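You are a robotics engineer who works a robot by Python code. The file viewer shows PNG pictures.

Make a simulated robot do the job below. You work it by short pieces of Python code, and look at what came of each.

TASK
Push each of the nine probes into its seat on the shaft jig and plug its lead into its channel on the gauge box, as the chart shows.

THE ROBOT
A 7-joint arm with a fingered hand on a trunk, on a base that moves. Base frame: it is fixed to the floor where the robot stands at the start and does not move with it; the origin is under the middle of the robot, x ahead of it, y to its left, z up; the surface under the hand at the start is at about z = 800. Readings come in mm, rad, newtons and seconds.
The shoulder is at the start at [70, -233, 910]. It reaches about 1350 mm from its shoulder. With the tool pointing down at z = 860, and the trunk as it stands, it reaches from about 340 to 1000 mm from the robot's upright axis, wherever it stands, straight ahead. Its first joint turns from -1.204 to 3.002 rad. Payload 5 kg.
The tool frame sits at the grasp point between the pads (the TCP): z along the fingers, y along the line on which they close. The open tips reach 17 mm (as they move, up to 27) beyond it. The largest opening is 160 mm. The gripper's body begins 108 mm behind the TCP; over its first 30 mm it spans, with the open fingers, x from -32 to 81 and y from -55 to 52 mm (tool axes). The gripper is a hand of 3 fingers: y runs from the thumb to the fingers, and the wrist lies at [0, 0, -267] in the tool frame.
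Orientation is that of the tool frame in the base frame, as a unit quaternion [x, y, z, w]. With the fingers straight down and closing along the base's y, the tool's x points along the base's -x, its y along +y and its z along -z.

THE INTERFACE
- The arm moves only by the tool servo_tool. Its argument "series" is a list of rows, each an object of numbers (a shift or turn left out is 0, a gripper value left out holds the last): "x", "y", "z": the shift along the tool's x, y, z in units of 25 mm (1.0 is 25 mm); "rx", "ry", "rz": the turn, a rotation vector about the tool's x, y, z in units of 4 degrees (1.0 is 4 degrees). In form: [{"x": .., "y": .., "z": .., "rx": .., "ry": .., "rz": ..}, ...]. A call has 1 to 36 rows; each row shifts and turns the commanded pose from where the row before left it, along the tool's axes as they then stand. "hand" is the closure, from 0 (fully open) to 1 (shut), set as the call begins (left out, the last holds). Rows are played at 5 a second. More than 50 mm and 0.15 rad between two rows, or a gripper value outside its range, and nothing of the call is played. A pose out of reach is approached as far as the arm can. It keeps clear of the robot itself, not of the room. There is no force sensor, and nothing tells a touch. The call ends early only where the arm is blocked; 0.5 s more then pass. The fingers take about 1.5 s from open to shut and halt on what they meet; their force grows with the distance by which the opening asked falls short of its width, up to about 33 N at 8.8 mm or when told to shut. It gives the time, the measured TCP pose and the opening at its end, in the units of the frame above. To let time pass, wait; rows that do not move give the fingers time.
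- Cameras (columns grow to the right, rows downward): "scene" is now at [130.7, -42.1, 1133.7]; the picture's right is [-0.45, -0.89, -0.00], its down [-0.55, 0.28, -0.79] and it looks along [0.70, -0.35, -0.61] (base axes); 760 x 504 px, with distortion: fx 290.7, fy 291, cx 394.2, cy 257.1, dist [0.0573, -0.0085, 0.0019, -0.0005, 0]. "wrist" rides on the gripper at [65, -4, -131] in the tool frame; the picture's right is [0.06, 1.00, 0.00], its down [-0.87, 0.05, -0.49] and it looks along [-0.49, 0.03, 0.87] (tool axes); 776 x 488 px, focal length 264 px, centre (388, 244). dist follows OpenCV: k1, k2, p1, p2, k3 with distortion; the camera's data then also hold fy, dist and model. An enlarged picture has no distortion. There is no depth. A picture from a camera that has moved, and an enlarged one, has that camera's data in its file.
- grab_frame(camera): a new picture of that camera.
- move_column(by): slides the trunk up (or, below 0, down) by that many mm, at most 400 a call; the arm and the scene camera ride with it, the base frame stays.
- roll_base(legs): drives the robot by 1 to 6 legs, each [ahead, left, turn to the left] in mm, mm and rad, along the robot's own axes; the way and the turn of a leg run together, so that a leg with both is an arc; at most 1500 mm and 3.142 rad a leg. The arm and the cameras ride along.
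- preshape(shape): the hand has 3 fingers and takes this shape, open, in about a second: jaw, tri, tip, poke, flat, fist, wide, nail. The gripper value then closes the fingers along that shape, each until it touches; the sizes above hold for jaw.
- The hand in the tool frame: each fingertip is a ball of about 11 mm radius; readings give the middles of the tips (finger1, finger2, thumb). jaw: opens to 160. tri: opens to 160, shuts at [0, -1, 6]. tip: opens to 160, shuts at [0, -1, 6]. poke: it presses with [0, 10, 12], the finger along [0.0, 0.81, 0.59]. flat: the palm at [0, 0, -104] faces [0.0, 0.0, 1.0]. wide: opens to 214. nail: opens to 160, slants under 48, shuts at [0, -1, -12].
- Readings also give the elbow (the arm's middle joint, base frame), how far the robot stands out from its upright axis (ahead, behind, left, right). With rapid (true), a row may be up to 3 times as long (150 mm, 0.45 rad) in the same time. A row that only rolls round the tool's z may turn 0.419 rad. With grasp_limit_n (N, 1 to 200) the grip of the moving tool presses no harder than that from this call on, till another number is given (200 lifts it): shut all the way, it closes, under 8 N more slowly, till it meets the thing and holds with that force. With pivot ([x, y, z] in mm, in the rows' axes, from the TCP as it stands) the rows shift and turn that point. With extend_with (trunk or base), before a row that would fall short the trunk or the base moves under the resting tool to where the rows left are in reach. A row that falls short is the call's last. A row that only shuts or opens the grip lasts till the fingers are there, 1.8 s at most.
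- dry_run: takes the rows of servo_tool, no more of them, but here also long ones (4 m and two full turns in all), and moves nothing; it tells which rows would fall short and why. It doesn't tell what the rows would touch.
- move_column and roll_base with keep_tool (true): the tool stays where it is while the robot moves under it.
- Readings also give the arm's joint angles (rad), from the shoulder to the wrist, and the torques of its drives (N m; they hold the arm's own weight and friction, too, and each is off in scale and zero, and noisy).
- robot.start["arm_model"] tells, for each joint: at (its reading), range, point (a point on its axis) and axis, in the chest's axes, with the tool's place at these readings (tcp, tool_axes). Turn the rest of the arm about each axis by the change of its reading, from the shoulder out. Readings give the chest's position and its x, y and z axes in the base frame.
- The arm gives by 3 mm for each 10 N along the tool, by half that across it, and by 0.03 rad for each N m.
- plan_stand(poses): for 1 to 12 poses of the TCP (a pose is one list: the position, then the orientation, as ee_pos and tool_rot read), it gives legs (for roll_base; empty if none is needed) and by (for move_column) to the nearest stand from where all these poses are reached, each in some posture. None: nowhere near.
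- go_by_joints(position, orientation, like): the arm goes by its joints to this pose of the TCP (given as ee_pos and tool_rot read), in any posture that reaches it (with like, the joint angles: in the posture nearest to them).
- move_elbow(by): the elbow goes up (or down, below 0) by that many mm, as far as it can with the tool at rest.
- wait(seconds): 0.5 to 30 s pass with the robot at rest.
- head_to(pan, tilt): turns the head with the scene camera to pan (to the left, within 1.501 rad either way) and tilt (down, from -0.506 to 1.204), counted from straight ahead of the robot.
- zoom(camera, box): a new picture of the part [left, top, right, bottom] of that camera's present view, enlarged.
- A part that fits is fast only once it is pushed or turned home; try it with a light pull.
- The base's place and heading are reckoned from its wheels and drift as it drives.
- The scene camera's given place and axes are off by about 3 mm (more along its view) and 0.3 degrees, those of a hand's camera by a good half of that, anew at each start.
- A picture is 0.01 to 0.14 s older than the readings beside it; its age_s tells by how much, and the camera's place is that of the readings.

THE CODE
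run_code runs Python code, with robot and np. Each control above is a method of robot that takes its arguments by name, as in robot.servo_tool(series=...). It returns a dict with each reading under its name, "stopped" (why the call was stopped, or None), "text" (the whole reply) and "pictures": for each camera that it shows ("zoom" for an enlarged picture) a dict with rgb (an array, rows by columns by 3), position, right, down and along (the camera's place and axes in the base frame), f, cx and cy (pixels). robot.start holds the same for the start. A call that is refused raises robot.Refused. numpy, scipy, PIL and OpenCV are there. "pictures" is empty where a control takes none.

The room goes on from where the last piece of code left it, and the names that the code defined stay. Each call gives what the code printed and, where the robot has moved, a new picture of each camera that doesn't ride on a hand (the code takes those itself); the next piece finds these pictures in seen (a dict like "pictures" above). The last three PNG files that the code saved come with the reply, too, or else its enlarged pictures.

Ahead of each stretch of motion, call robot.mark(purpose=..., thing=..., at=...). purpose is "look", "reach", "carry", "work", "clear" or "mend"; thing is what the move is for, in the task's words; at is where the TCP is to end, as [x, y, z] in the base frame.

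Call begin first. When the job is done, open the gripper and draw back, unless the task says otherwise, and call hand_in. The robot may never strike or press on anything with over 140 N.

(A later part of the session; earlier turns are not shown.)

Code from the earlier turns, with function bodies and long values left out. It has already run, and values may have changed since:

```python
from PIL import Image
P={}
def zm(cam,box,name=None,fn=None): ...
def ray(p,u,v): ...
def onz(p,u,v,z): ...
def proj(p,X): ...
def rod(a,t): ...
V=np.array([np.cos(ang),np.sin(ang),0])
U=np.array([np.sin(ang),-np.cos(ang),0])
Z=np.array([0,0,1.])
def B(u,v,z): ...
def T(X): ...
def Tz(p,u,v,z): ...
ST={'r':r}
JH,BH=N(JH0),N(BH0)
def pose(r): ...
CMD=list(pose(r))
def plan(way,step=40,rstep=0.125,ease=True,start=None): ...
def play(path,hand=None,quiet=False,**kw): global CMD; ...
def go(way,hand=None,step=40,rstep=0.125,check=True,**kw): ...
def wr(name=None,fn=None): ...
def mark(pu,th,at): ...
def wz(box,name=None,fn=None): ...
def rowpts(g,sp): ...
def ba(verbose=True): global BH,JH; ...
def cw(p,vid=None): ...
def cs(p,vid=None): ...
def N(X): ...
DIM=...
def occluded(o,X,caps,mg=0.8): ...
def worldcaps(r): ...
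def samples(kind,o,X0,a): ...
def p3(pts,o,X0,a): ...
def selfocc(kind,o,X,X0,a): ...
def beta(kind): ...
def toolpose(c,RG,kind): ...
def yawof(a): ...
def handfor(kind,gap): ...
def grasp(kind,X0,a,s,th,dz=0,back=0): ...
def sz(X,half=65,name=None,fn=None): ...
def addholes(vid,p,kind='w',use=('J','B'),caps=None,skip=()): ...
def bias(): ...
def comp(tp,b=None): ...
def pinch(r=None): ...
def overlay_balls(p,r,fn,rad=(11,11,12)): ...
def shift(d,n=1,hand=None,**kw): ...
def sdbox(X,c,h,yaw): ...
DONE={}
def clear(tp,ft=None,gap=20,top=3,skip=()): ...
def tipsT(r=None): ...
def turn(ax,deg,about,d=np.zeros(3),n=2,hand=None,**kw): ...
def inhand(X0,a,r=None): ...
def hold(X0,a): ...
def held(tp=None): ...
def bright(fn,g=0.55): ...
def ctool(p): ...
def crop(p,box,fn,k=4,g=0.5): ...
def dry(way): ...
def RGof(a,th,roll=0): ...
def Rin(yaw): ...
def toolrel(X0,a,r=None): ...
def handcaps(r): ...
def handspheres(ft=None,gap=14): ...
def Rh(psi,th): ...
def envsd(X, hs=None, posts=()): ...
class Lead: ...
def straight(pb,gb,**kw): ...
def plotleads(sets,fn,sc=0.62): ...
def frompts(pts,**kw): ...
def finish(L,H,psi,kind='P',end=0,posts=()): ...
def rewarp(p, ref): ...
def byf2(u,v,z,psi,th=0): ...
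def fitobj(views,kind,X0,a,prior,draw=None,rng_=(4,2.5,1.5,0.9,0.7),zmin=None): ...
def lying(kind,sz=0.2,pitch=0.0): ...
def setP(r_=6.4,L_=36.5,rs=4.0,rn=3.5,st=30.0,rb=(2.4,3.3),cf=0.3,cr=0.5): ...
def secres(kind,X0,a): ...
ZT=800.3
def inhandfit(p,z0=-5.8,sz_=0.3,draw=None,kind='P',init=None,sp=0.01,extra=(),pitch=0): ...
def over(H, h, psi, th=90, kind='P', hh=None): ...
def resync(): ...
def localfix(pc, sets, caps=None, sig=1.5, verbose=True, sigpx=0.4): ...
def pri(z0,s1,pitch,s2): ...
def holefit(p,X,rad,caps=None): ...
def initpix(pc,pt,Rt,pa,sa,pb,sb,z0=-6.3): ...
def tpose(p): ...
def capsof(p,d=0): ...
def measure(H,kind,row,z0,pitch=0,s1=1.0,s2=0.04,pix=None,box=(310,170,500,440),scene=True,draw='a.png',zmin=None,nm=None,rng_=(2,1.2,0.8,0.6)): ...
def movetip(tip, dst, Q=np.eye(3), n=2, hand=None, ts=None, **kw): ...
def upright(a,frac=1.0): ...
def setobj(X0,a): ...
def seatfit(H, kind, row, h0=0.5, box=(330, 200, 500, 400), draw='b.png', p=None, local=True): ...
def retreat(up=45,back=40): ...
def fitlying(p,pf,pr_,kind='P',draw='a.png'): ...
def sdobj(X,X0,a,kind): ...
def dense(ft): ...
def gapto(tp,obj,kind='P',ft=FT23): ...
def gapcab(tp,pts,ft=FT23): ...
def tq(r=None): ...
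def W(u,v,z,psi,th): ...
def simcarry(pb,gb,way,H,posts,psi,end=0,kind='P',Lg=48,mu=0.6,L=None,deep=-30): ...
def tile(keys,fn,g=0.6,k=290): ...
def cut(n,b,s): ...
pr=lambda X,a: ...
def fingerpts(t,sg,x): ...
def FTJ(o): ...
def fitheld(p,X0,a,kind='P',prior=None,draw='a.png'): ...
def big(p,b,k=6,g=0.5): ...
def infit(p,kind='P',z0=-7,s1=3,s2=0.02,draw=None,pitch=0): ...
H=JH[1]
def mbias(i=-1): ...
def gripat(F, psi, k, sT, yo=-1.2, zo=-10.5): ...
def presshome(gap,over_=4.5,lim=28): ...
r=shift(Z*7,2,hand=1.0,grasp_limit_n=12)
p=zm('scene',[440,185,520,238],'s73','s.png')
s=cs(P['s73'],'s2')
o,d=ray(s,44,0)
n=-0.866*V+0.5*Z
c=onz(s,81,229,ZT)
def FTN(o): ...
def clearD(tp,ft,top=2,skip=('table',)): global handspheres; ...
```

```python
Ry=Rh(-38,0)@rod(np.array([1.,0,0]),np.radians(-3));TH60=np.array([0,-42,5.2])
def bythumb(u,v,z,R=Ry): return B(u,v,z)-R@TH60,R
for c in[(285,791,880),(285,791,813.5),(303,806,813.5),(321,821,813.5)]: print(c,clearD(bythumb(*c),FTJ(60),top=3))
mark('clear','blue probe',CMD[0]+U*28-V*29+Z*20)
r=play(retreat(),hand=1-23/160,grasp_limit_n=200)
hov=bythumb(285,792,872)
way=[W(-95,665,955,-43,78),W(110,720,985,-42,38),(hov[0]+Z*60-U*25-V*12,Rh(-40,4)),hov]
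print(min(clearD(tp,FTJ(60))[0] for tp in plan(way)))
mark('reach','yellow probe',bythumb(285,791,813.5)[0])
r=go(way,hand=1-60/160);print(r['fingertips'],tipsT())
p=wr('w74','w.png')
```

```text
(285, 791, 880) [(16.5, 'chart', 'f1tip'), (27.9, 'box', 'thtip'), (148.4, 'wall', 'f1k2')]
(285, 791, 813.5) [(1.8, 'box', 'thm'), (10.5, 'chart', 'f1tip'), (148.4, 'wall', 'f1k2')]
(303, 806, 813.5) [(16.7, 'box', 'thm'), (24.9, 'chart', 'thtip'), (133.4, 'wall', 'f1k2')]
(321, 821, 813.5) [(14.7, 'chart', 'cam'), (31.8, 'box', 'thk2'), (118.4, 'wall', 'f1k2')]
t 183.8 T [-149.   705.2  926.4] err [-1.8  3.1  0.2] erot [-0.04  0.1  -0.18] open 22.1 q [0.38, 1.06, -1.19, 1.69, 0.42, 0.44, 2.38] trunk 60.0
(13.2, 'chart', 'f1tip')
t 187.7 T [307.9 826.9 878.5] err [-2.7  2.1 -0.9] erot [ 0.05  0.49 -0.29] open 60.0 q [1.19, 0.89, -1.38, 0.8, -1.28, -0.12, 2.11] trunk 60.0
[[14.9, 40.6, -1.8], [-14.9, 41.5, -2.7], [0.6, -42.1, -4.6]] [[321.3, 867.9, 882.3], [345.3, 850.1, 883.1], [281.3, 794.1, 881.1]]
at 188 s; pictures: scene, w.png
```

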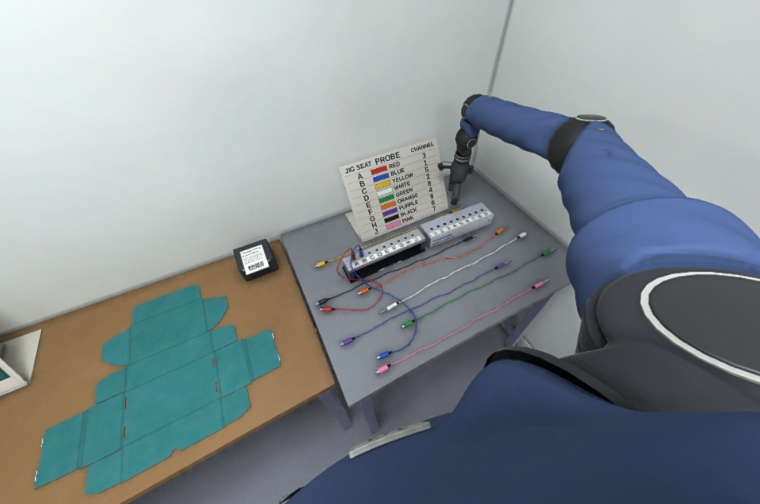

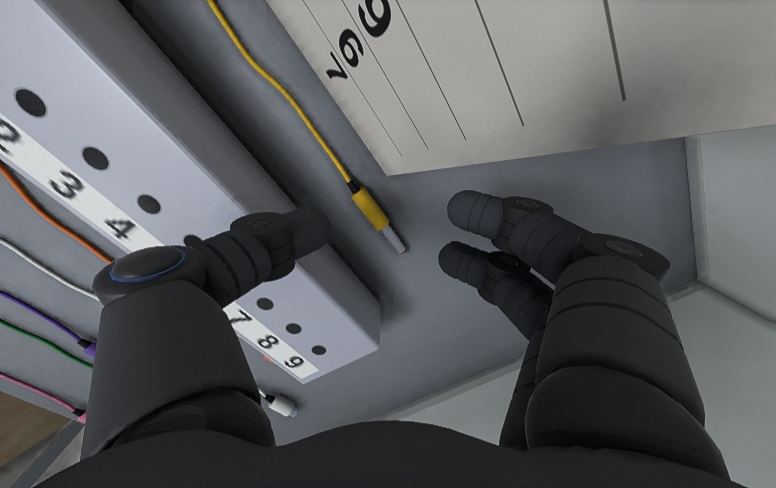

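```python
pw=cw(P['w74']);print('chart',Tz(pw,388,175,ZT).round(1),'box corner',Tz(pw,379,348,860.4).round(1),'holes',[(Tz(pw,*uv,860.4)-T(BH[i])).round(1).tolist() for i,uv in((1,(31,102)),(2,(95,159)),(3,(149,204)),(6,(264,304)),(8,(319,350)))])
p=wz((300,130,460,290),'w74z');pc=cw(p)
uv=lambda u,v:proj(pc,onz(pw,u,v,806.8))[0]
Xy,ay=fitlying(p,uv(382,224),uv(359,194))
print(T(Xy-ay*36.5).round(1))
```

```text
chart [303.6 834.8 800.3] box corner [401.5 754.  860.4] holes [[1.7, 1.4, 0.0], [1.8, 0.5, 0.0], [1.7, 1.2, 0.0], [1.4, 0.5, 0.0], [1.7, 1.3, 0.0]]
front [334.5 807.8 806.7] centre [316.2 808.1 806.7] yaw -0.7 (130, 0.91) {'ring0': -0.02, 'ring1': 0.02, 'ring2': -0.03, 'sec0': -0.02, 'sec1': -0.19, 'sec2': -0.32, 'sec3': 0.22}
[298.  808.3 806.7]
at 188 s; pictures: a.png
```

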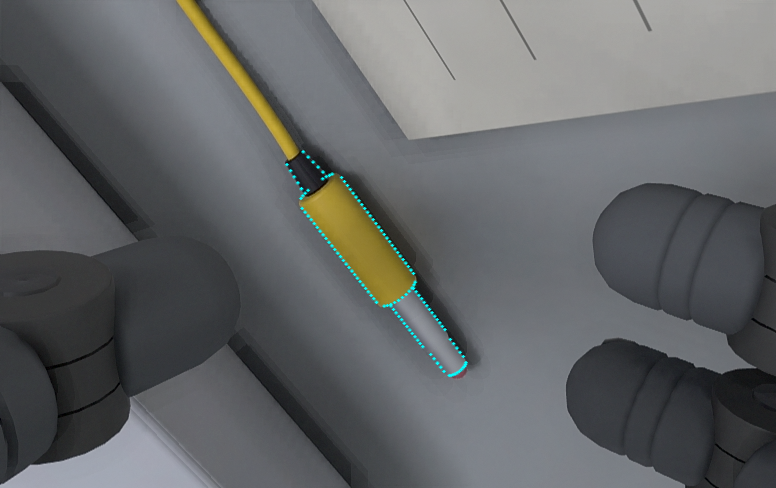

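```python
TH60=np.array([0,-50,5.4]);b=bias()
pts=[(285,794,865),(285,794,835),(285.5,794,816),(291,797,813.8),(306,808,813.8),(322,821.5,813.8)]
for c in pts: print(c,clearD(bythumb(*c),FTJ(76),top=2))
mark('work','yellow probe, out of the lane',bythumb(*pts[-1])[0])
path=plan([comp(bythumb(*c),b) for c in pts[:3]],step=12,ease=False)
path+=plan([comp(bythumb(*c),b) for c in pts[3:]],step=7,ease=False,start=path[-1])
r=play([(CMD[0]+Ry[:,1]*4,CMD[1])]+path,hand=1-76/160);print(r['fingertips'],tipsT(),tq())
p=wr('w75','w.png')
```

```text
(285, 794, 865) [(18.1, 'chart', 'f1tip'), (21.5, 'box', 'thd')]
(285, 794, 835) [(10.7, 'box', 'thk1'), (20.4, 'chart', 'f1tip')]
(285.5, 794, 816) [(8.2, 'box', 'thm'), (18.4, 'chart', 'f1k2')]
(291, 797, 813.8) [(10.9, 'box', 'thm'), (22.5, 'chart', 'f1p')]
(306, 808, 813.8) [(20.9, 'chart', 'cam'), (22.3, 'box', 'thm')]
(322, 821.5, 813.8) [(9.2, 'chart', 'cam'), (36.2, 'box', 'thm')]
t 190.9 T [357.1 862.9 821.4] err [ 1.8  4.3 -1.3] erot [-0.01  0.32 -0.24] open 75.6 q [1.27, 0.6, -2.14, 0.26, -1.0, 0.57, 2.16] trunk 60.0
[[14.6, 48.9, 6.5], [-15.1, 48.6, 6.8], [-0.1, -50.9, 5.1]] [[375.9, 910.6, 817.5], [399.1, 892.1, 817.2], [326.1, 822.9, 813.6]] [ 47.12   8.42   2.42 -12.8    0.29   0.19  -0.18]
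at 191 s; pictures: scene, w.png
```

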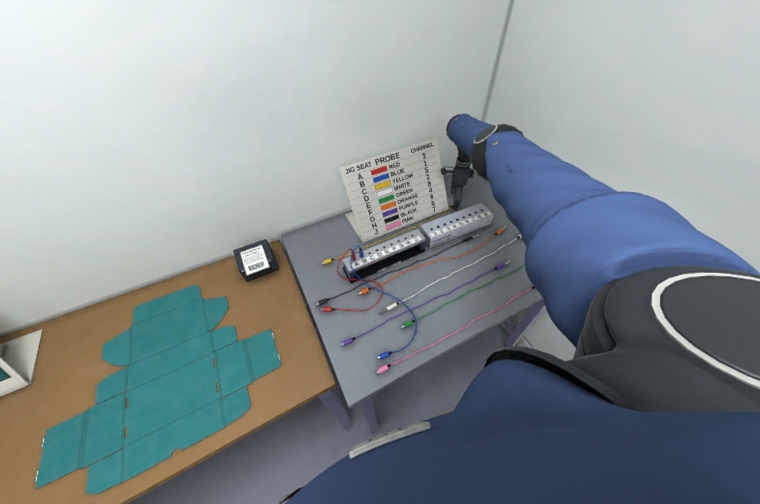

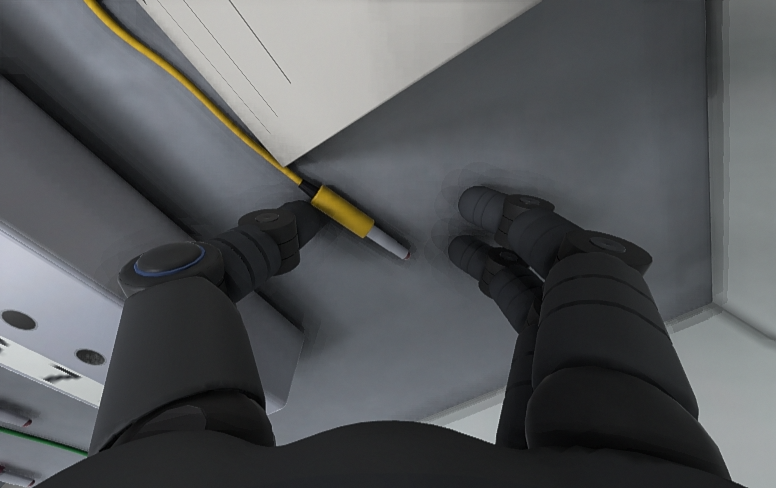

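```python
pw=cw(P['w75']);print('chart',Tz(pw,286,167,ZT).round(1),'holes',[(Tz(pw,*uv,860.4)-T(BH[i])).round(1).tolist() for i,uv in((5,(19,320)),(6,(90,357)))])
p=wz((270,140,430,290),'w75z');pc=cw(p)
uv=lambda u,v:proj(pc,onz(pw,u,v,806.8))[0]
Xy,ay=fitlying(p,uv(367,229),uv(317,196))
C=Xy-ay*18.25;C[2]=800
for y_ in(yawof(ay),yawof(ay)+5): print(clearD((C,Rh(y_,0)),FTN(22),top=3))
print(dry([(C+Z*25,Rh(yawof(ay),0)),(C,Rh(yawof(ay),0))]))
```

```text
chart [301.8 832.6 800.3] holes [[0.8, 0.9, 0.0], [0.5, 0.8, 0.0]]
front [355.9 851.5 806.7] centre [338.5 845.9 806.7] yaw 17.9 (133, 0.98) {'ring0': -0.01, 'ring1': 0.17, 'ring2': -0.27, 'sec0': 0.02, 'sec1': -0.04, 'sec2': -0.0, 'sec3': -0.12}
[(-9.7, 'chart', 'f1k2'), (21.6, 'box', 'thk2'), (125.7, 'wall', 'f2k2')]
[(-13.6, 'chart', 'f1k2'), (23.5, 'box', 'thk2'), (126.0, 'wall', 'f2k2')]
every row is in reach
fingertips at the last pose, as now bent (base frame): [[731.0, -592.0, 793.0], [729.0, -622.0, 792.0], [631.0, -604.0, 794.0]]
at 192 s; pictures: scene, a.png
```

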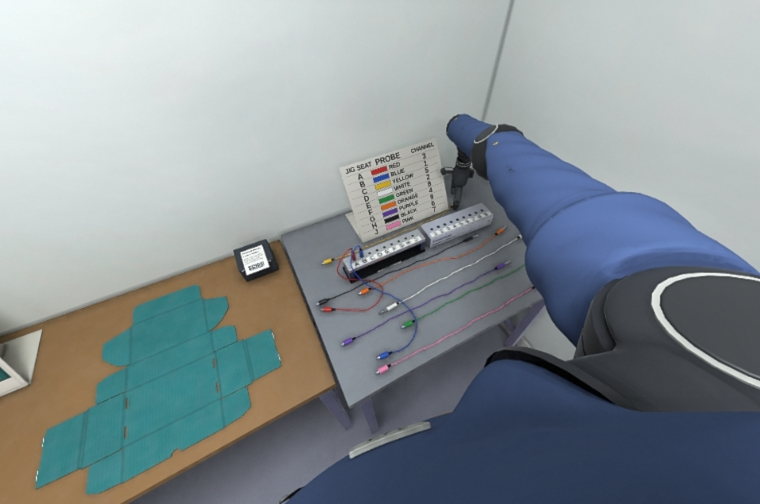

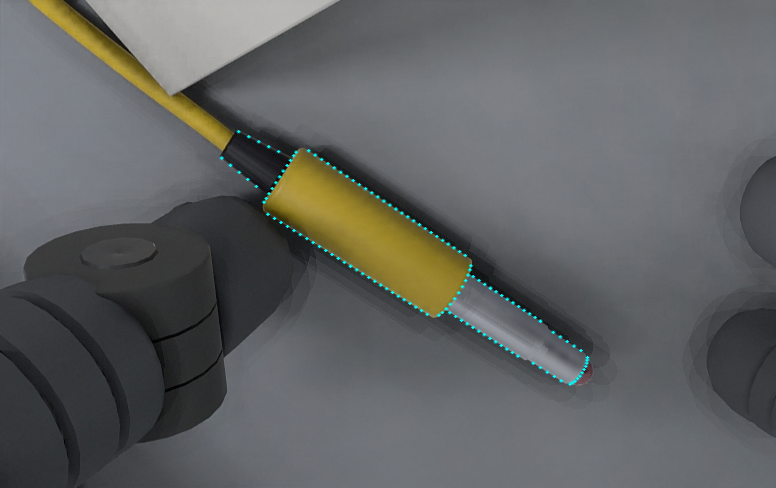

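```python
def Rg(yaw,roll=-2): return Rh(yaw,0)@rod(np.array([1.,0,0]),np.radians(roll))
p0,R_=CMD;b=(B(0,2.5,-0.5)-B(0,0,0),np.eye(3))
way=[(B(339.5,849,822),Rg(-6)),(B(339.5,849,807),Rg(-2)),(B(339.5,845,803.5),Rg(-2)),(B(340,837.5,803),Rg(-2))]
for w in way: print(clearD(w,FTN(23),top=2),gapto(w,(Xy,ay),ft=FTN(23)))
mark('reach','yellow probe',B(340,837,800))
st=(p0-R_[:,1]*8+Z*7,R_)
path=[st]+plan([comp(way[0],b)],step=8,rstep=0.11,ease=False,start=st);print(len(path))
for w in path: print(T(w[0]).round(),clearD(w,FTN(40),top=1),end=';')
r=play(path,hand=1-23/160);print(r['fingertips'],tipsT())
p=wz((290,130,520,330),'w76z','w.png');Xy,ay=fitheld(p,Xy,ay,draw=None)
```

```text
[(9.9, 'chart', 'f1k2'), (24.6, 'box', 'thm')] (15.1, 'thtip')
[(6.8, 'chart', 'f1k2'), (19.3, 'box', 'thk2')] (5.1, 'thtip')
[(6.8, 'chart', 'f1k2'), (14.8, 'box', 'thk2')] (0.4, 'f2tip')
[(6.9, 'chart', 'f1k2'), (7.3, 'box', 'thk2')] (-5.5, 'f2tip')
7
[350. 852. 829.] [(20.1, 'chart', 'cam')];[349. 851. 828.] [(25.0, 'chart', 'cam')];[347. 850. 827.] [(27.8, 'box', 'thm')];[345. 849. 826.] [(24.7, 'box', 'thm')];[343. 848. 825.] [(21.9, 'box', 'thm')];[341. 847. 824.] [(16.4, 'chart', 'f1k2')];[340. 847. 822.] [(10.2, 'chart', 'f1k2')];t 193.4 T [339.5 848.9 821.7] err [ 0.   2.4 -0.8] erot [ 0.09 -0.1  -0.35] open 22.0 q [1.34, 0.72, -2.13, 0.55, -0.95, 0.47, 1.72] trunk 60.0
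[[14.6, 20.9, -12.1], [-14.8, 21.8, -12.0], [-0.4, -23.4, -13.9]] [[327.3, 870.8, 834.5], [356.6, 868.4, 834.5], [337.3, 825.1, 834.7]]
centre in tool [-0.32 -4.65 14.73] [-0.91  0.41  0.02] tcp [339.3 848.4 821.7] (118, 0.97) {'ring0': 0.05, 'ring1': -0.07, 'ring2': -0.03, 'sec0': 0.03, 'sec1': -0.02, 'sec3': -0.04}
at 193 s; pictures: scene, w.png
```

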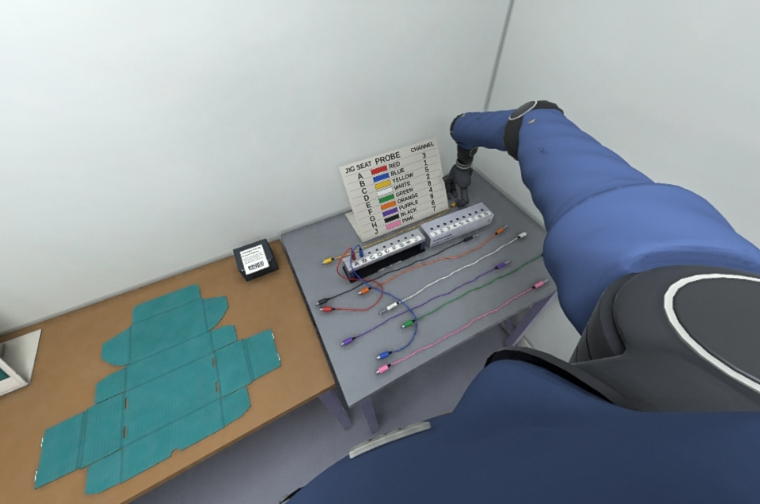

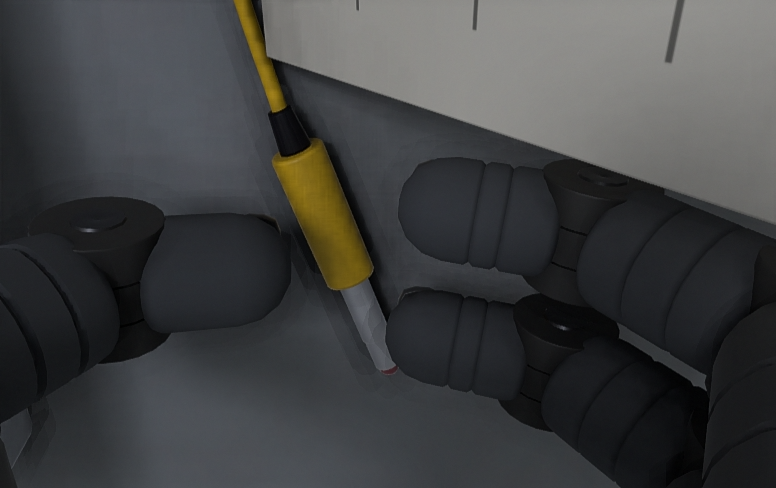

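```python
b=bias();way=[(B(340,847.5,808),Rg(-2)),(B(340,844,803.3),Rg(-2)),(B(340.5,836.5,802.8),Rg(-2))]
r=play(plan([comp(w,b) for w in way],step=5,ease=False));print(r['fingertips'],tipsT(),tq())
p=wz((290,130,520,330),'w77z','w.png')
```

```text
t 195.0 T [339.3 839.9 803.6] err [-1.2  5.8  0. ] erot [-0.72  0.23 -0.2 ] open 21.9 q [1.32, 0.71, -2.15, 0.53, -0.93, 0.5, 1.66] trunk 60.0
[[15.3, 22.4, -11.9], [-15.2, 22.0, -11.4], [0.3, -21.4, -13.5]] [[324.8, 862.6, 816.0], [355.2, 861.2, 815.4], [338.3, 818.3, 816.7]] [40.2  12.22  3.79 -9.63 -2.94  0.53 -0.05]
at 195 s; pictures: scene, w.png
```

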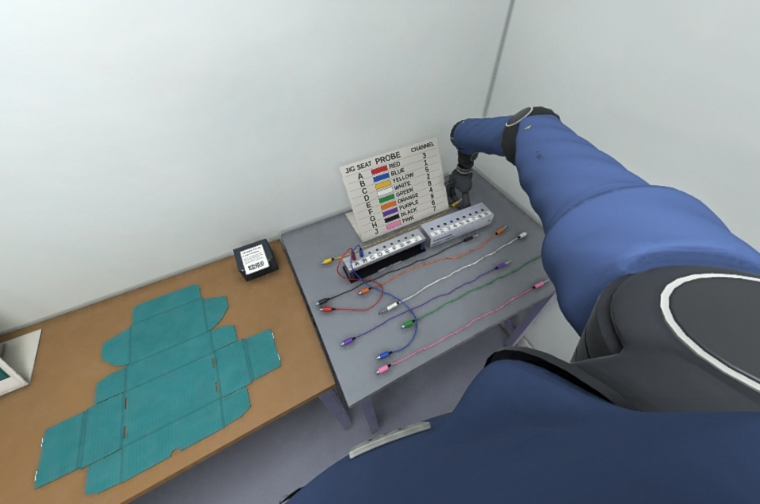

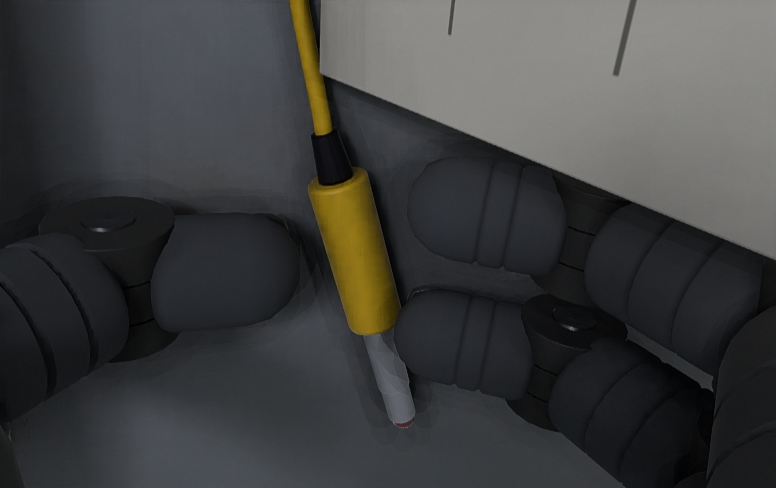

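```python
mark('mend','thumb off the gauge box',B(340,843,803))
r=shift(V*5.5,1);print(r['fingertips'],tipsT(),tq())
p=zm('scene',[440,185,520,238],'s78','s.png')
s=cs(p,'s2');sl,ds=localfix(s,[(BH,5.5)],None,sig=3)
p=wz((290,130,520,330),'w78z','w.png');pc=cw(p)
Xy,ay=fitlying(p,(372,325),(338,183));Xy,ay=fitheld(p,Xy,ay,draw=None)
p=sz(pose(ST['r'])[0]+Z*40-V*40,28,'s78b','b.png')
```

```text
t 195.6 T [340.1 841.6 802.7] err [-0.3  2.  -0.9] erot [-0.31  0.22 -0.36] open 23.2 q [1.31, 0.7, -2.16, 0.51, -0.93, 0.51, 1.66] trunk 60.0
[[15.3, 22.4, -11.9], [-15.2, 22.0, -11.4], [-0.3, -23.6, -12.5]] [[325.7, 864.2, 815.3], [356.2, 862.8, 814.6], [339.7, 817.7, 814.5]] [ 43.1   12.2    3.89 -11.44  -1.76   0.2   -0.28]
holes 7 cam shift [-0.28  0.36  0.07] res px 0.12 rad [5.56 5.55 5.52 5.61 5.59 5.6  5.59]
front [358.3 847.2 806.7] centre [340.7 842.5 806.7] yaw 15.1 (111, 0.99) {'ring0': 0.02, 'ring1': 0.07, 'ring2': -0.09, 'sec0': -0.01, 'sec2': -0.0, 'sec3': 0.1}
centre in tool [-0.11  1.55 -4.79] [-0.95  0.29  0.  ] tcp [340.5 841.  801.9] (111, 0.99) {'ring0': 0.02, 'ring1': 0.07, 'ring2': -0.08, 'sec0': -0.01, 'sec2': -0.0, 'sec3': 0.11}
at 196 s; pictures: scene, w.png, a.png, b.png
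```

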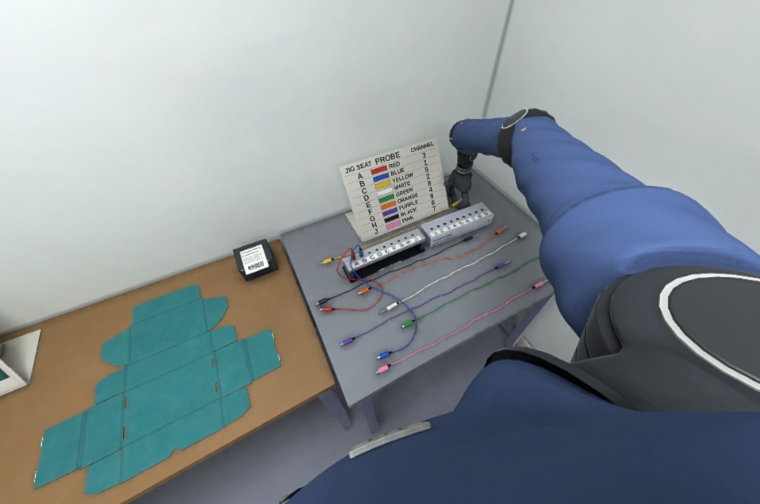

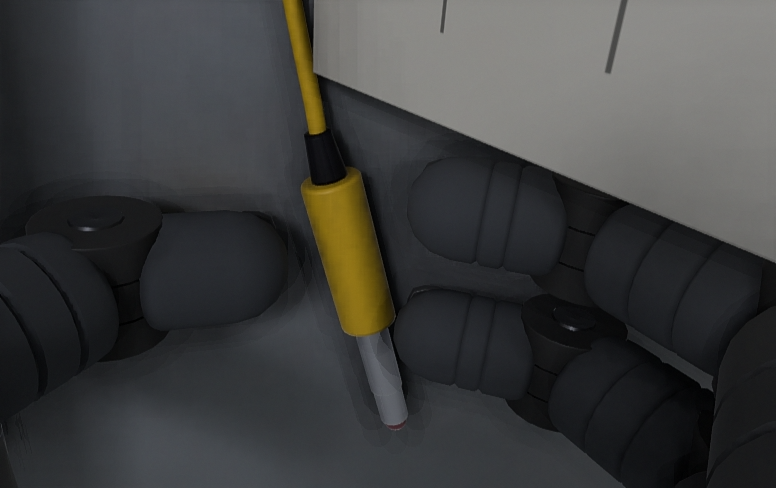

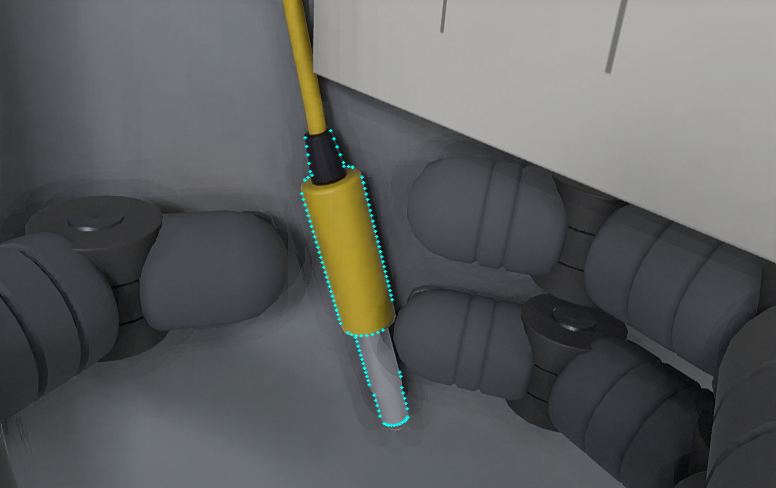

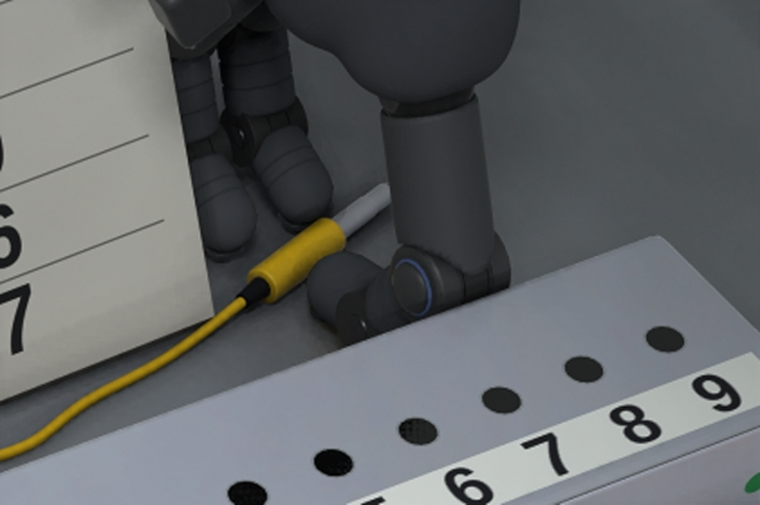

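```python
mark('reach','yellow probe',B(341,844.5,800))
p0,R_=CMD;R2=rod(Z,np.radians(4))@R_
r=play([(p0+V*3+U*0.3-Z*1,R2),(p0+V*3+U*0.3-Z*3.2,R2)]);print(r['fingertips'],tipsT(),tq())
p=wz((310,140,500,330),'w79z');Xy,ay=fitheld(p,Xy,ay,draw=None)
s=cs(P['s78b'],'s2');print('k2 ring ray',T(ray(s,411,286)[0]),T(ray(s,411,286)[1]))
pw=wr('w79','w.png')
```

```text
t 197.2 T [339.3 843.3 799.3] err [-1.4  0.6 -1.1] erot [ 0.04  0.05 -0.42] open 23.8 q [1.32, 0.7, -2.17, 0.52, -0.91, 0.52, 1.6] trunk 60.0
[[15.3, 22.4, -11.9], [-15.2, 22.0, -11.4], [-0.1, -23.1, -13.0]] [[323.3, 864.7, 812.0], [353.8, 865.4, 811.4], [340.3, 819.7, 811.5]] [ 45.37   7.52   5.36 -11.91   0.2    0.27  -0.26]
centre in tool [ 0.12 -0.63 -6.38] [-0.97  0.23  0.01] tcp [340.1 842.3 800.4] (127, 0.99) {'ring0': 0.04, 'ring1': -0.01, 'ring2': -0.08, 'sec0': -0.01, 'sec1': -0.09, 'sec2': -0.03, 'sec3': -0.04}
k2 ring ray [-377.44  102.43 1691.53] [ 0.55  0.52 -0.65]
at 197 s; pictures: scene, w.png
```

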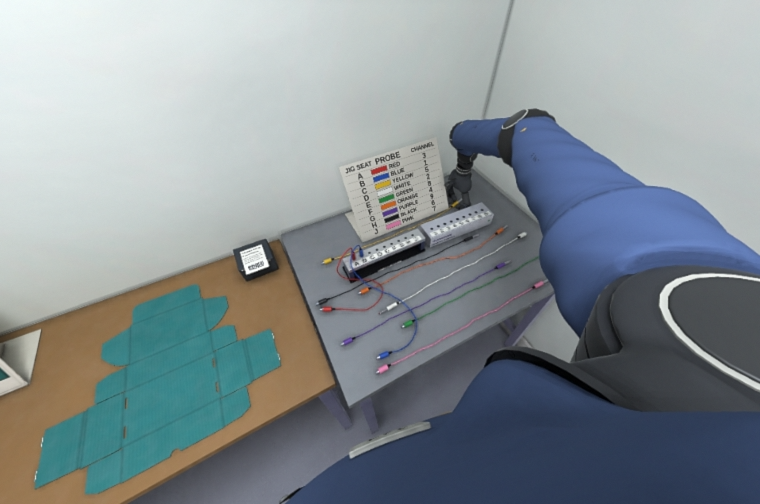

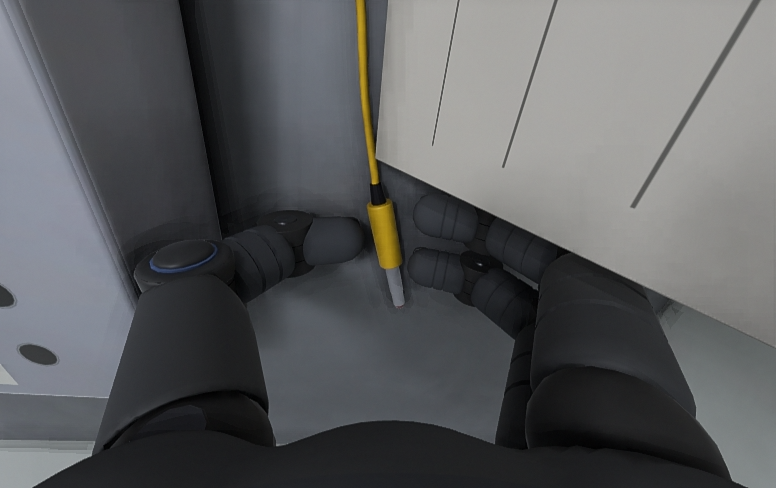

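```python
def ray_tool(o,d,tp): return tp[1].T@(o-tp[0]),tp[1].T@d
o1,d1=ray_tool(*ray(s,411,286),tpose(P['w78z']));o2,d2=ray_tool(*ray(cw(pw),182,258),tpose(pw))
t=np.linalg.lstsq(np.c_[d1,-d2],o2-o1,rcond=None)[0];print('k2',(o1+d1*t[0]).round(1),(o2+d2*t[1]).round(1))
p0,R_=CMD
r=play([(p0-Z*0.8,R_)]*2,hand=1.0,grasp_limit_n=15);print(r['fingertips'],tq())
p=wz((310,140,500,330),'w80z')
pt,Rt=tpose(p);a0=-Rt[:,0]*0.995+Rt[:,1]*0.05;a0[2]=0;a0/=np.linalg.norm(a0);C=Xy-ay*18.25
Xy,ay=fitheld(p,C+a0*18.25,a0,draw='a.png');z0=(ST['h'][0]-ST['h'][1]*18.25)[2]
mark('carry','yellow probe to seat C',JH[2]+Z*18)
r=shift(Z*24+V*2,3);print(r['fingertips'],tq())
p=wz((310,140,500,330),'w81z');infit(p,s1=0.3,z0=-6.6,draw='b.png')
```

```text
k2 [ 15.1 -67.6 -55.7] [ 13.5 -67.7 -56.9]
t 198.5 T [339.5 842.8 798.9] err [-1.3  0.1 -0.7] erot [-0.03 -0.05 -0.42] open 8.6 q [1.31, 0.69, -2.17, 0.51, -0.91, 0.52, 1.6] trunk 60.0
[[15.4, 10.7, -12.0], [-14.7, 15.3, -11.9], [0.8, -16.3, -14.2]] [ 45.61   8.68   5.54 -11.05   0.37   0.17  -0.24]
centre in tool [-0.17 -2.38 -7.97] [-0.98  0.19  0.  ] tcp [338.6 841.6 798.8] (81, 0.99) {'ring0': 0.03, 'ring1': 0.07, 'ring2': -0.16, 'sec0': -0.01, 'sec1': -0.08, 'sec2': -0.03, 'sec3': 0.15}
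t 199.5 T [340.1 846.1 822.6] err [-0.6  1.5 -1. ] erot [ 0.14 -0.02 -0.36] open 4.4 q [1.35, 0.72, -2.16, 0.56, -0.94, 0.49, 1.59] trunk 60.0
[[15.4, 10.7, -12.0], [-15.1, 11.9, -12.1], [0.7, -16.7, -13.3]] [ 45.11   6.29   5.23 -11.54   0.06   0.23  -0.25]
centre in tool [-3.05 -1.82 -6.64] [-0.99  0.1  -0.02] (73, 0.86) {'ring1': -0.12, 'ring2': 0.09, 'sec0': -0.16, 'sec1': 0.05, 'sec2': 0.13, 'sec3': 0.37} px [330.7 255.7]
at 199 s; pictures: scene, a.png, b.png
```

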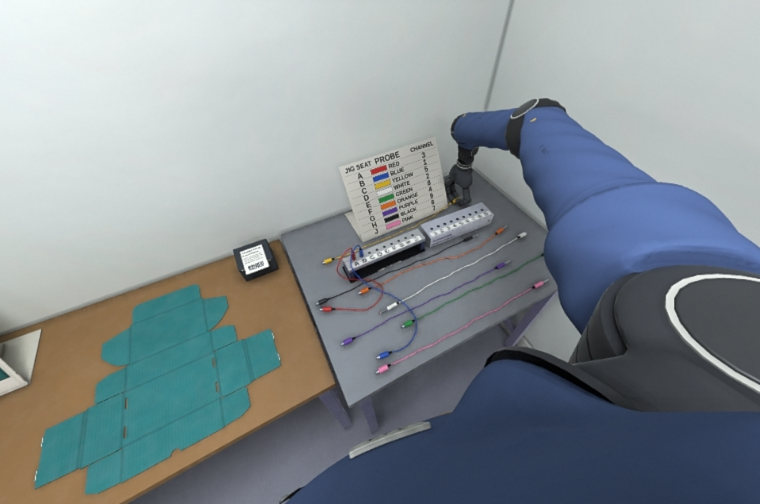

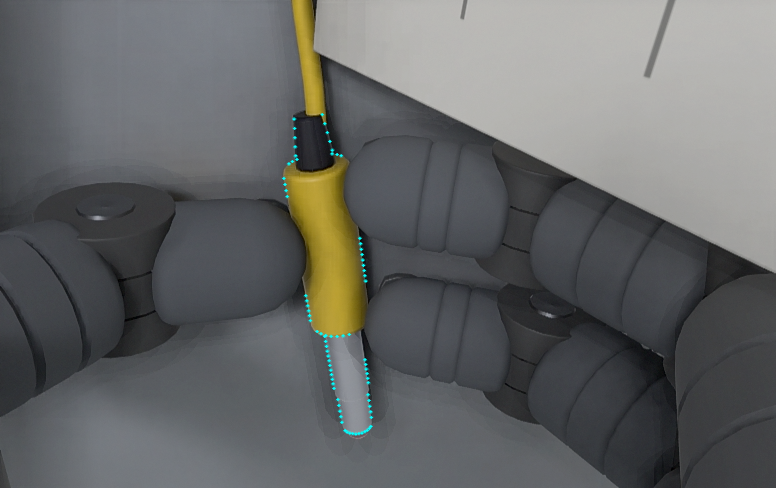

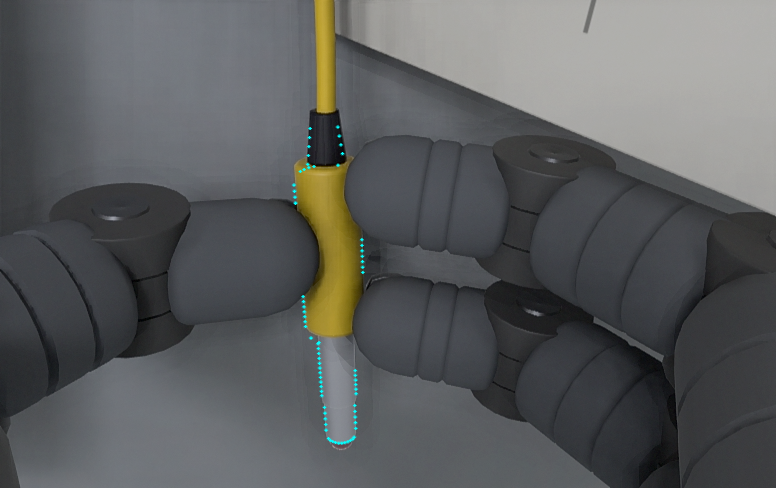

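```python
pw=cw(P['w57']);sp=cs(P['tipz'],'s2');tp=tpose(P['w57'])
for nm,a_,b_ in[('f1k1',(490,52),(398,72)),('f1k2',(668,115),(582,13)),('thk1',(228,93),(320,345)),('thk2',(48,140),(428,470))]:
    o1,d1=ray_tool(*ray(pw,*a_),tp);o2,d2=ray_tool(*ray(sp,*b_),tp);t=np.linalg.lstsq(np.c_[d1,-d2],o2-o1,rcond=None)[0];print(nm,(o1+d1*t[0]).round(1),(o2+d2*t[1]).round(1))
pw=cw(P['w59']);tp=tpose(P['w59'])
def onplane(pc,tp,uv,x): o,d=ray_tool(*ray(pc,*uv),tp);return (o+d*(x-o[0])/d[0]).round(1)
print('open60',P['w59']['r']['fingertips'],'thk2',onplane(pw,tp,(147,262),14.3),'thk1',onplane(pw,tp,(260,222),13),'f1k2',onplane(pw,tp,(622,248),29),'f1k1',onplane(pw,tp,(527,203),28))
pw=cw(P['w79']);tp=tpose(P['w79']);print('nail23 thk2',onplane(pw,tp,(182,256),14.3),'thk1',onplane(pw,tp,(289,221),13))
p=P['w81z'];pt,Rt=tpose(p);X0,a=initpix(cw(p),pt,Rt,(329,329),0,(322,165),-36.5,z0=-6.3);ST['h']=(Rt.T@(X0-pt),Rt.T@a);infit(p,s1=0.5,z0=-6.3,s2=0.04,draw='b.png')
```

```text
f1k1 [ 25.7  32.1 -17.6] [ 25.6  31.9 -17.6]
f1k2 [ 27.   57.  -51.2] [ 26.7  56.5 -51. ]
thk1 [ 11.9 -32.6 -20.1] [ 12.1 -32.4 -20. ]
thk2 [ 14.9 -59.1 -51.5] [ 14.5 -59.4 -51.9]
open60 [[15.3, 39.9, -3.2], [-15.7, 40.6, -2.1], [0.9, -42.5, -3.7]] thk2 [ 14.3 -75.3 -61.1] thk1 [ 13.  -55.3 -26.1] f1k2 [ 29.   68.1 -62.9] f1k1 [ 28.   57.7 -24.8]
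nail23 thk2 [ 14.3 -67.4 -56.8] thk1 [ 13.  -43.8 -23.5]
centre in tool [-1.   -1.89 -6.4 ] [-0.99  0.1  -0.07] (78, 0.97) {'ring0': -0.08, 'ring1': -0.08, 'ring2': 0.1, 'sec0': -0.19, 'sec1': 0.02, 'sec2': 0.06, 'sec3': 0.13} px [330.9 246.4]
at 199 s; pictures: b.png
```

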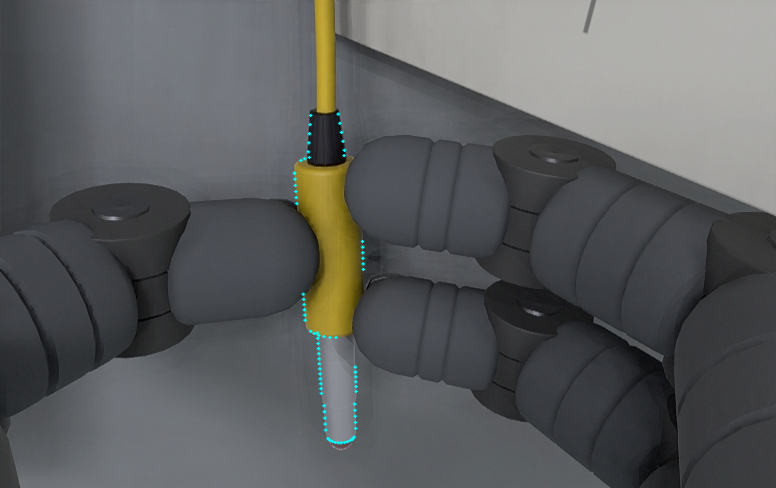

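```python
def fingerpts(t,sg,x):
    y=abs(t[1])
    if t[2]<-8:
        if sg>0: d=np.array([x,y+25-(y-6)*0.06,t[2]-6-(y-6)*0.2]);m=np.array([x,57+(y-6)*0.6,-51-(y-6)*0.35])
        else: d=np.array([x,-(y+23.3-(y-9)*0.18),t[2]-6-(y-9)*0.33]);m=np.array([x,-(59+(y-9)*0.61),-51.7-(y-9)*0.35])
    else:
        k=np.clip((t[2]+3)/9,0,1);d=np.array([x,sg*(y+(18 if sg>0 else 14)-4*k),t[2]-22]);m=np.array([x,sg*((69 if sg>0 else 74)+(y-41)*0.45-8*k),-62+5*k])
    return d,m,np.array([x,sg*35,-110])
def handspheres(ft=None,gap=14):
    ft=ft or [[15,gap,-12],[-15,gap,-12],[0,-gap-2,-12.5]]
    S=[];f1,f2,th=[np.array(x,float) for x in ft]
    for nm,t,sg,x,k in(('f1',f1,1,15,1),('f2',f2,1,-15,1),('th',th,-1,0,1.13)):
        d,m,b=fingerpts(t,sg,x)
        S+=[(nm+'tip',t,11*min(k,1.06)),(nm+'d',(t+d)/2,11*min(k,1.06)),(nm+'k1',d,11.8*k),(nm+'m',(d+m)/2,12*k),(nm+'k2',m,14*k),(nm+'p',(2*m+b)/3,13.5*k),(nm+'p',(m+2*b)/3,13.5*k)]
    for y in(-25,0,25):
        for z in(-125,-150): S.append(('palm',np.array([0,y,z]),34))
    S+=[('cam',np.array([66,-4,-136]),24),('stalk',np.array([42,-4,-145]),14),('pack',np.array([-38,-10,-150]),18),('neck',np.array([0,0,-190]),40),('wrist',np.array([0,0,-228]),48),('wrist',np.array([0,0,-267]),55)]
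    return S
infit(p,s1=0.5,z0=-6.4,s2=0.02,pitch=-0.11)
def overv(H,h,psi,kind='P',frac=1.0,hh=None):
    X0,a=hh or ST['h'];R=Rh(psi,90);R=upright(R@a,frac)@R
    return H+Z*h-R@(X0+a*DIM[kind]['tip']),R
ftg=ST['r']['fingertips']
for psi in(-45,-52,-58):
    for h in(10,-12): print(psi,h,clearD(overv(JH[2],h,psi),ftg,top=3))
X0_,a_=held();pb=T(X0_-a_*46.5);print(pb)
s=cs(robot.grab_frame(camera='scene')['pictures']['scene'],'s2');p2=sz(B(-230,760,830),50,'s82','s.png')
posts=[T(JH[0]),T(JH[1])]
fin=[overv(JH[2],45,-50),overv(JH[2],10,-50)]
var={'a':[W(335,835,900,2,0),W(200,790,1000,-5,5),W(-50,790,1030,-20,15),W(-200,800,1020,-35,40),W(-185,765,990,-46,75)]+fin,
     'b':[W(335,835,900,2,0),W(200,790,1020,-5,5),W(-30,790,1120,-20,10),W(-190,810,1090,-35,35),W(-190,790,1000,-46,70)]+fin}
sets=[]
for k,way in var.items():
    L,X1=simcarry(pb,(pb[0]-559,814,807),way,JH[2],posts,-50);sets.append([(X1,(250,230,150)),(L.X,'yellow')])
    print(min(clear(tp,ftg,skip=('table',))[0] for tp in plan(way)[4:]))
plotleads(sets,'a.png')
```

```text
centre in tool [-0.76 -1.92 -6.25] [-0.99  0.1  -0.09] (78, 0.94) {'ring0': 0.17, 'ring1': -0.22, 'ring2': -0.15, 'sec0': -0.19, 'sec1': 0.0, 'sec2': 0.05, 'sec3': 0.11} px [330.8 245. ]
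-45 10 [(18.1, 'B', 'thtip'), (21.3, 'jig', 'f2p'), (43.4, 'A', 'thtip')]
-45 -12 [(-0.7, 'jig', 'f2p'), (11.7, 'B', 'thtip'), (38.7, 'A', 'thtip')]
-52 10 [(16.4, 'B', 'thtip'), (21.3, 'jig', 'f2p'), (39.6, 'A', 'thd')]
-52 -12 [(-0.7, 'jig', 'f2p'), (9.8, 'B', 'thtip'), (34.7, 'A', 'thd')]
-58 10 [(15.0, 'B', 'thtip'), (21.6, 'jig', 'f2p'), (35.7, 'A', 'thk1')]
-58 -12 [(-0.4, 'jig', 'f2p'), (8.1, 'B', 'thtip'), (30.6, 'A', 'thk1')]
[313.06 840.3  826.18]
(16.9, 'B', 'thtip')
(16.9, 'B', 'thtip')
at 199 s; pictures: s.png, a.png
```

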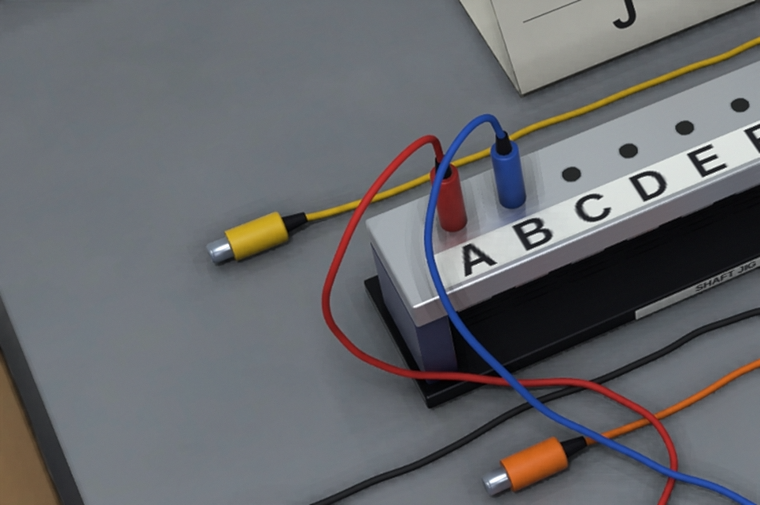

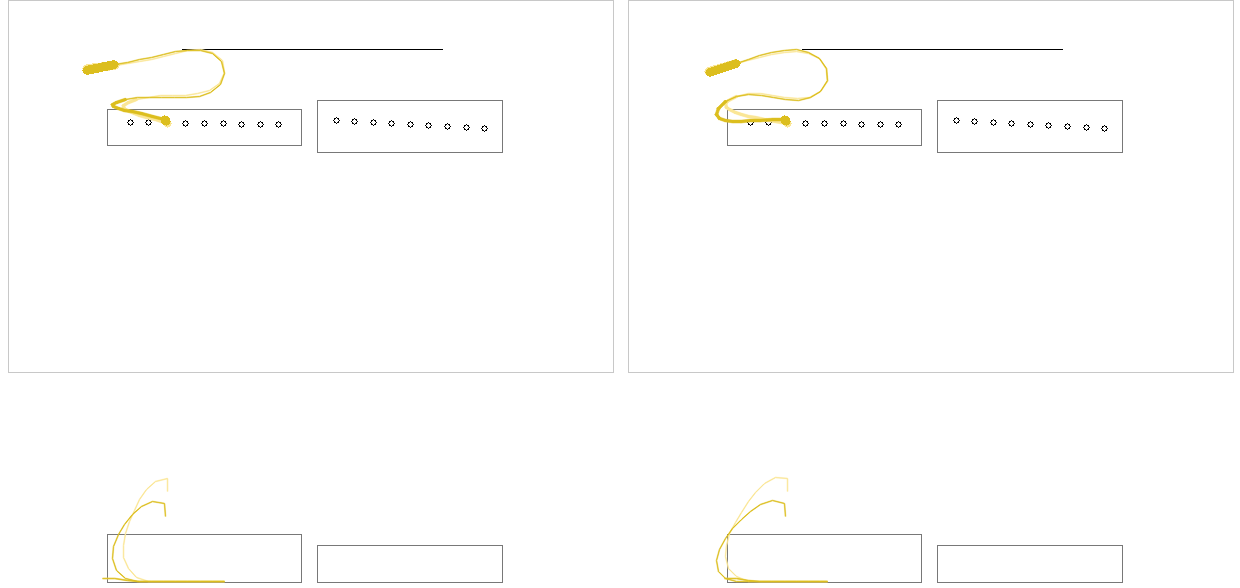

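```python
var={'a':[W(335,835,900,2,0),W(200,790,990,-5,5),W(-20,790,1010,-20,20),W(-150,795,1005,-38,50),W(-160,760,985,-47,82)]+fin,
     'b':[W(335,835,900,2,0),W(200,780,990,-8,10),W(0,770,1000,-25,35),W(-125,770,995,-42,70)]+fin}
sets=[]
for k,way in var.items():
    for Lg in(44,54):
        L,X1=simcarry(pb,(pb[0]-559,814,807),way,JH[2],posts,-50,Lg=Lg);sets.append([(X1,(250,230,150)),(L.X,'yellow')])
    print(min(clear(tp,ftg,skip=('table',))[0] for tp in plan(way)[4:]),dry(plan(way)[:36])[:60])
plotleads(sets,'a.png')
```

```text
(16.9, 'B', 'thtip') every row is in reach
fingertips at the last pose, as now be
(16.9, 'B', 'thtip') every row is in reach
fingertips at the last pose, as now be
at 199 s; pictures: scene, a.png
```

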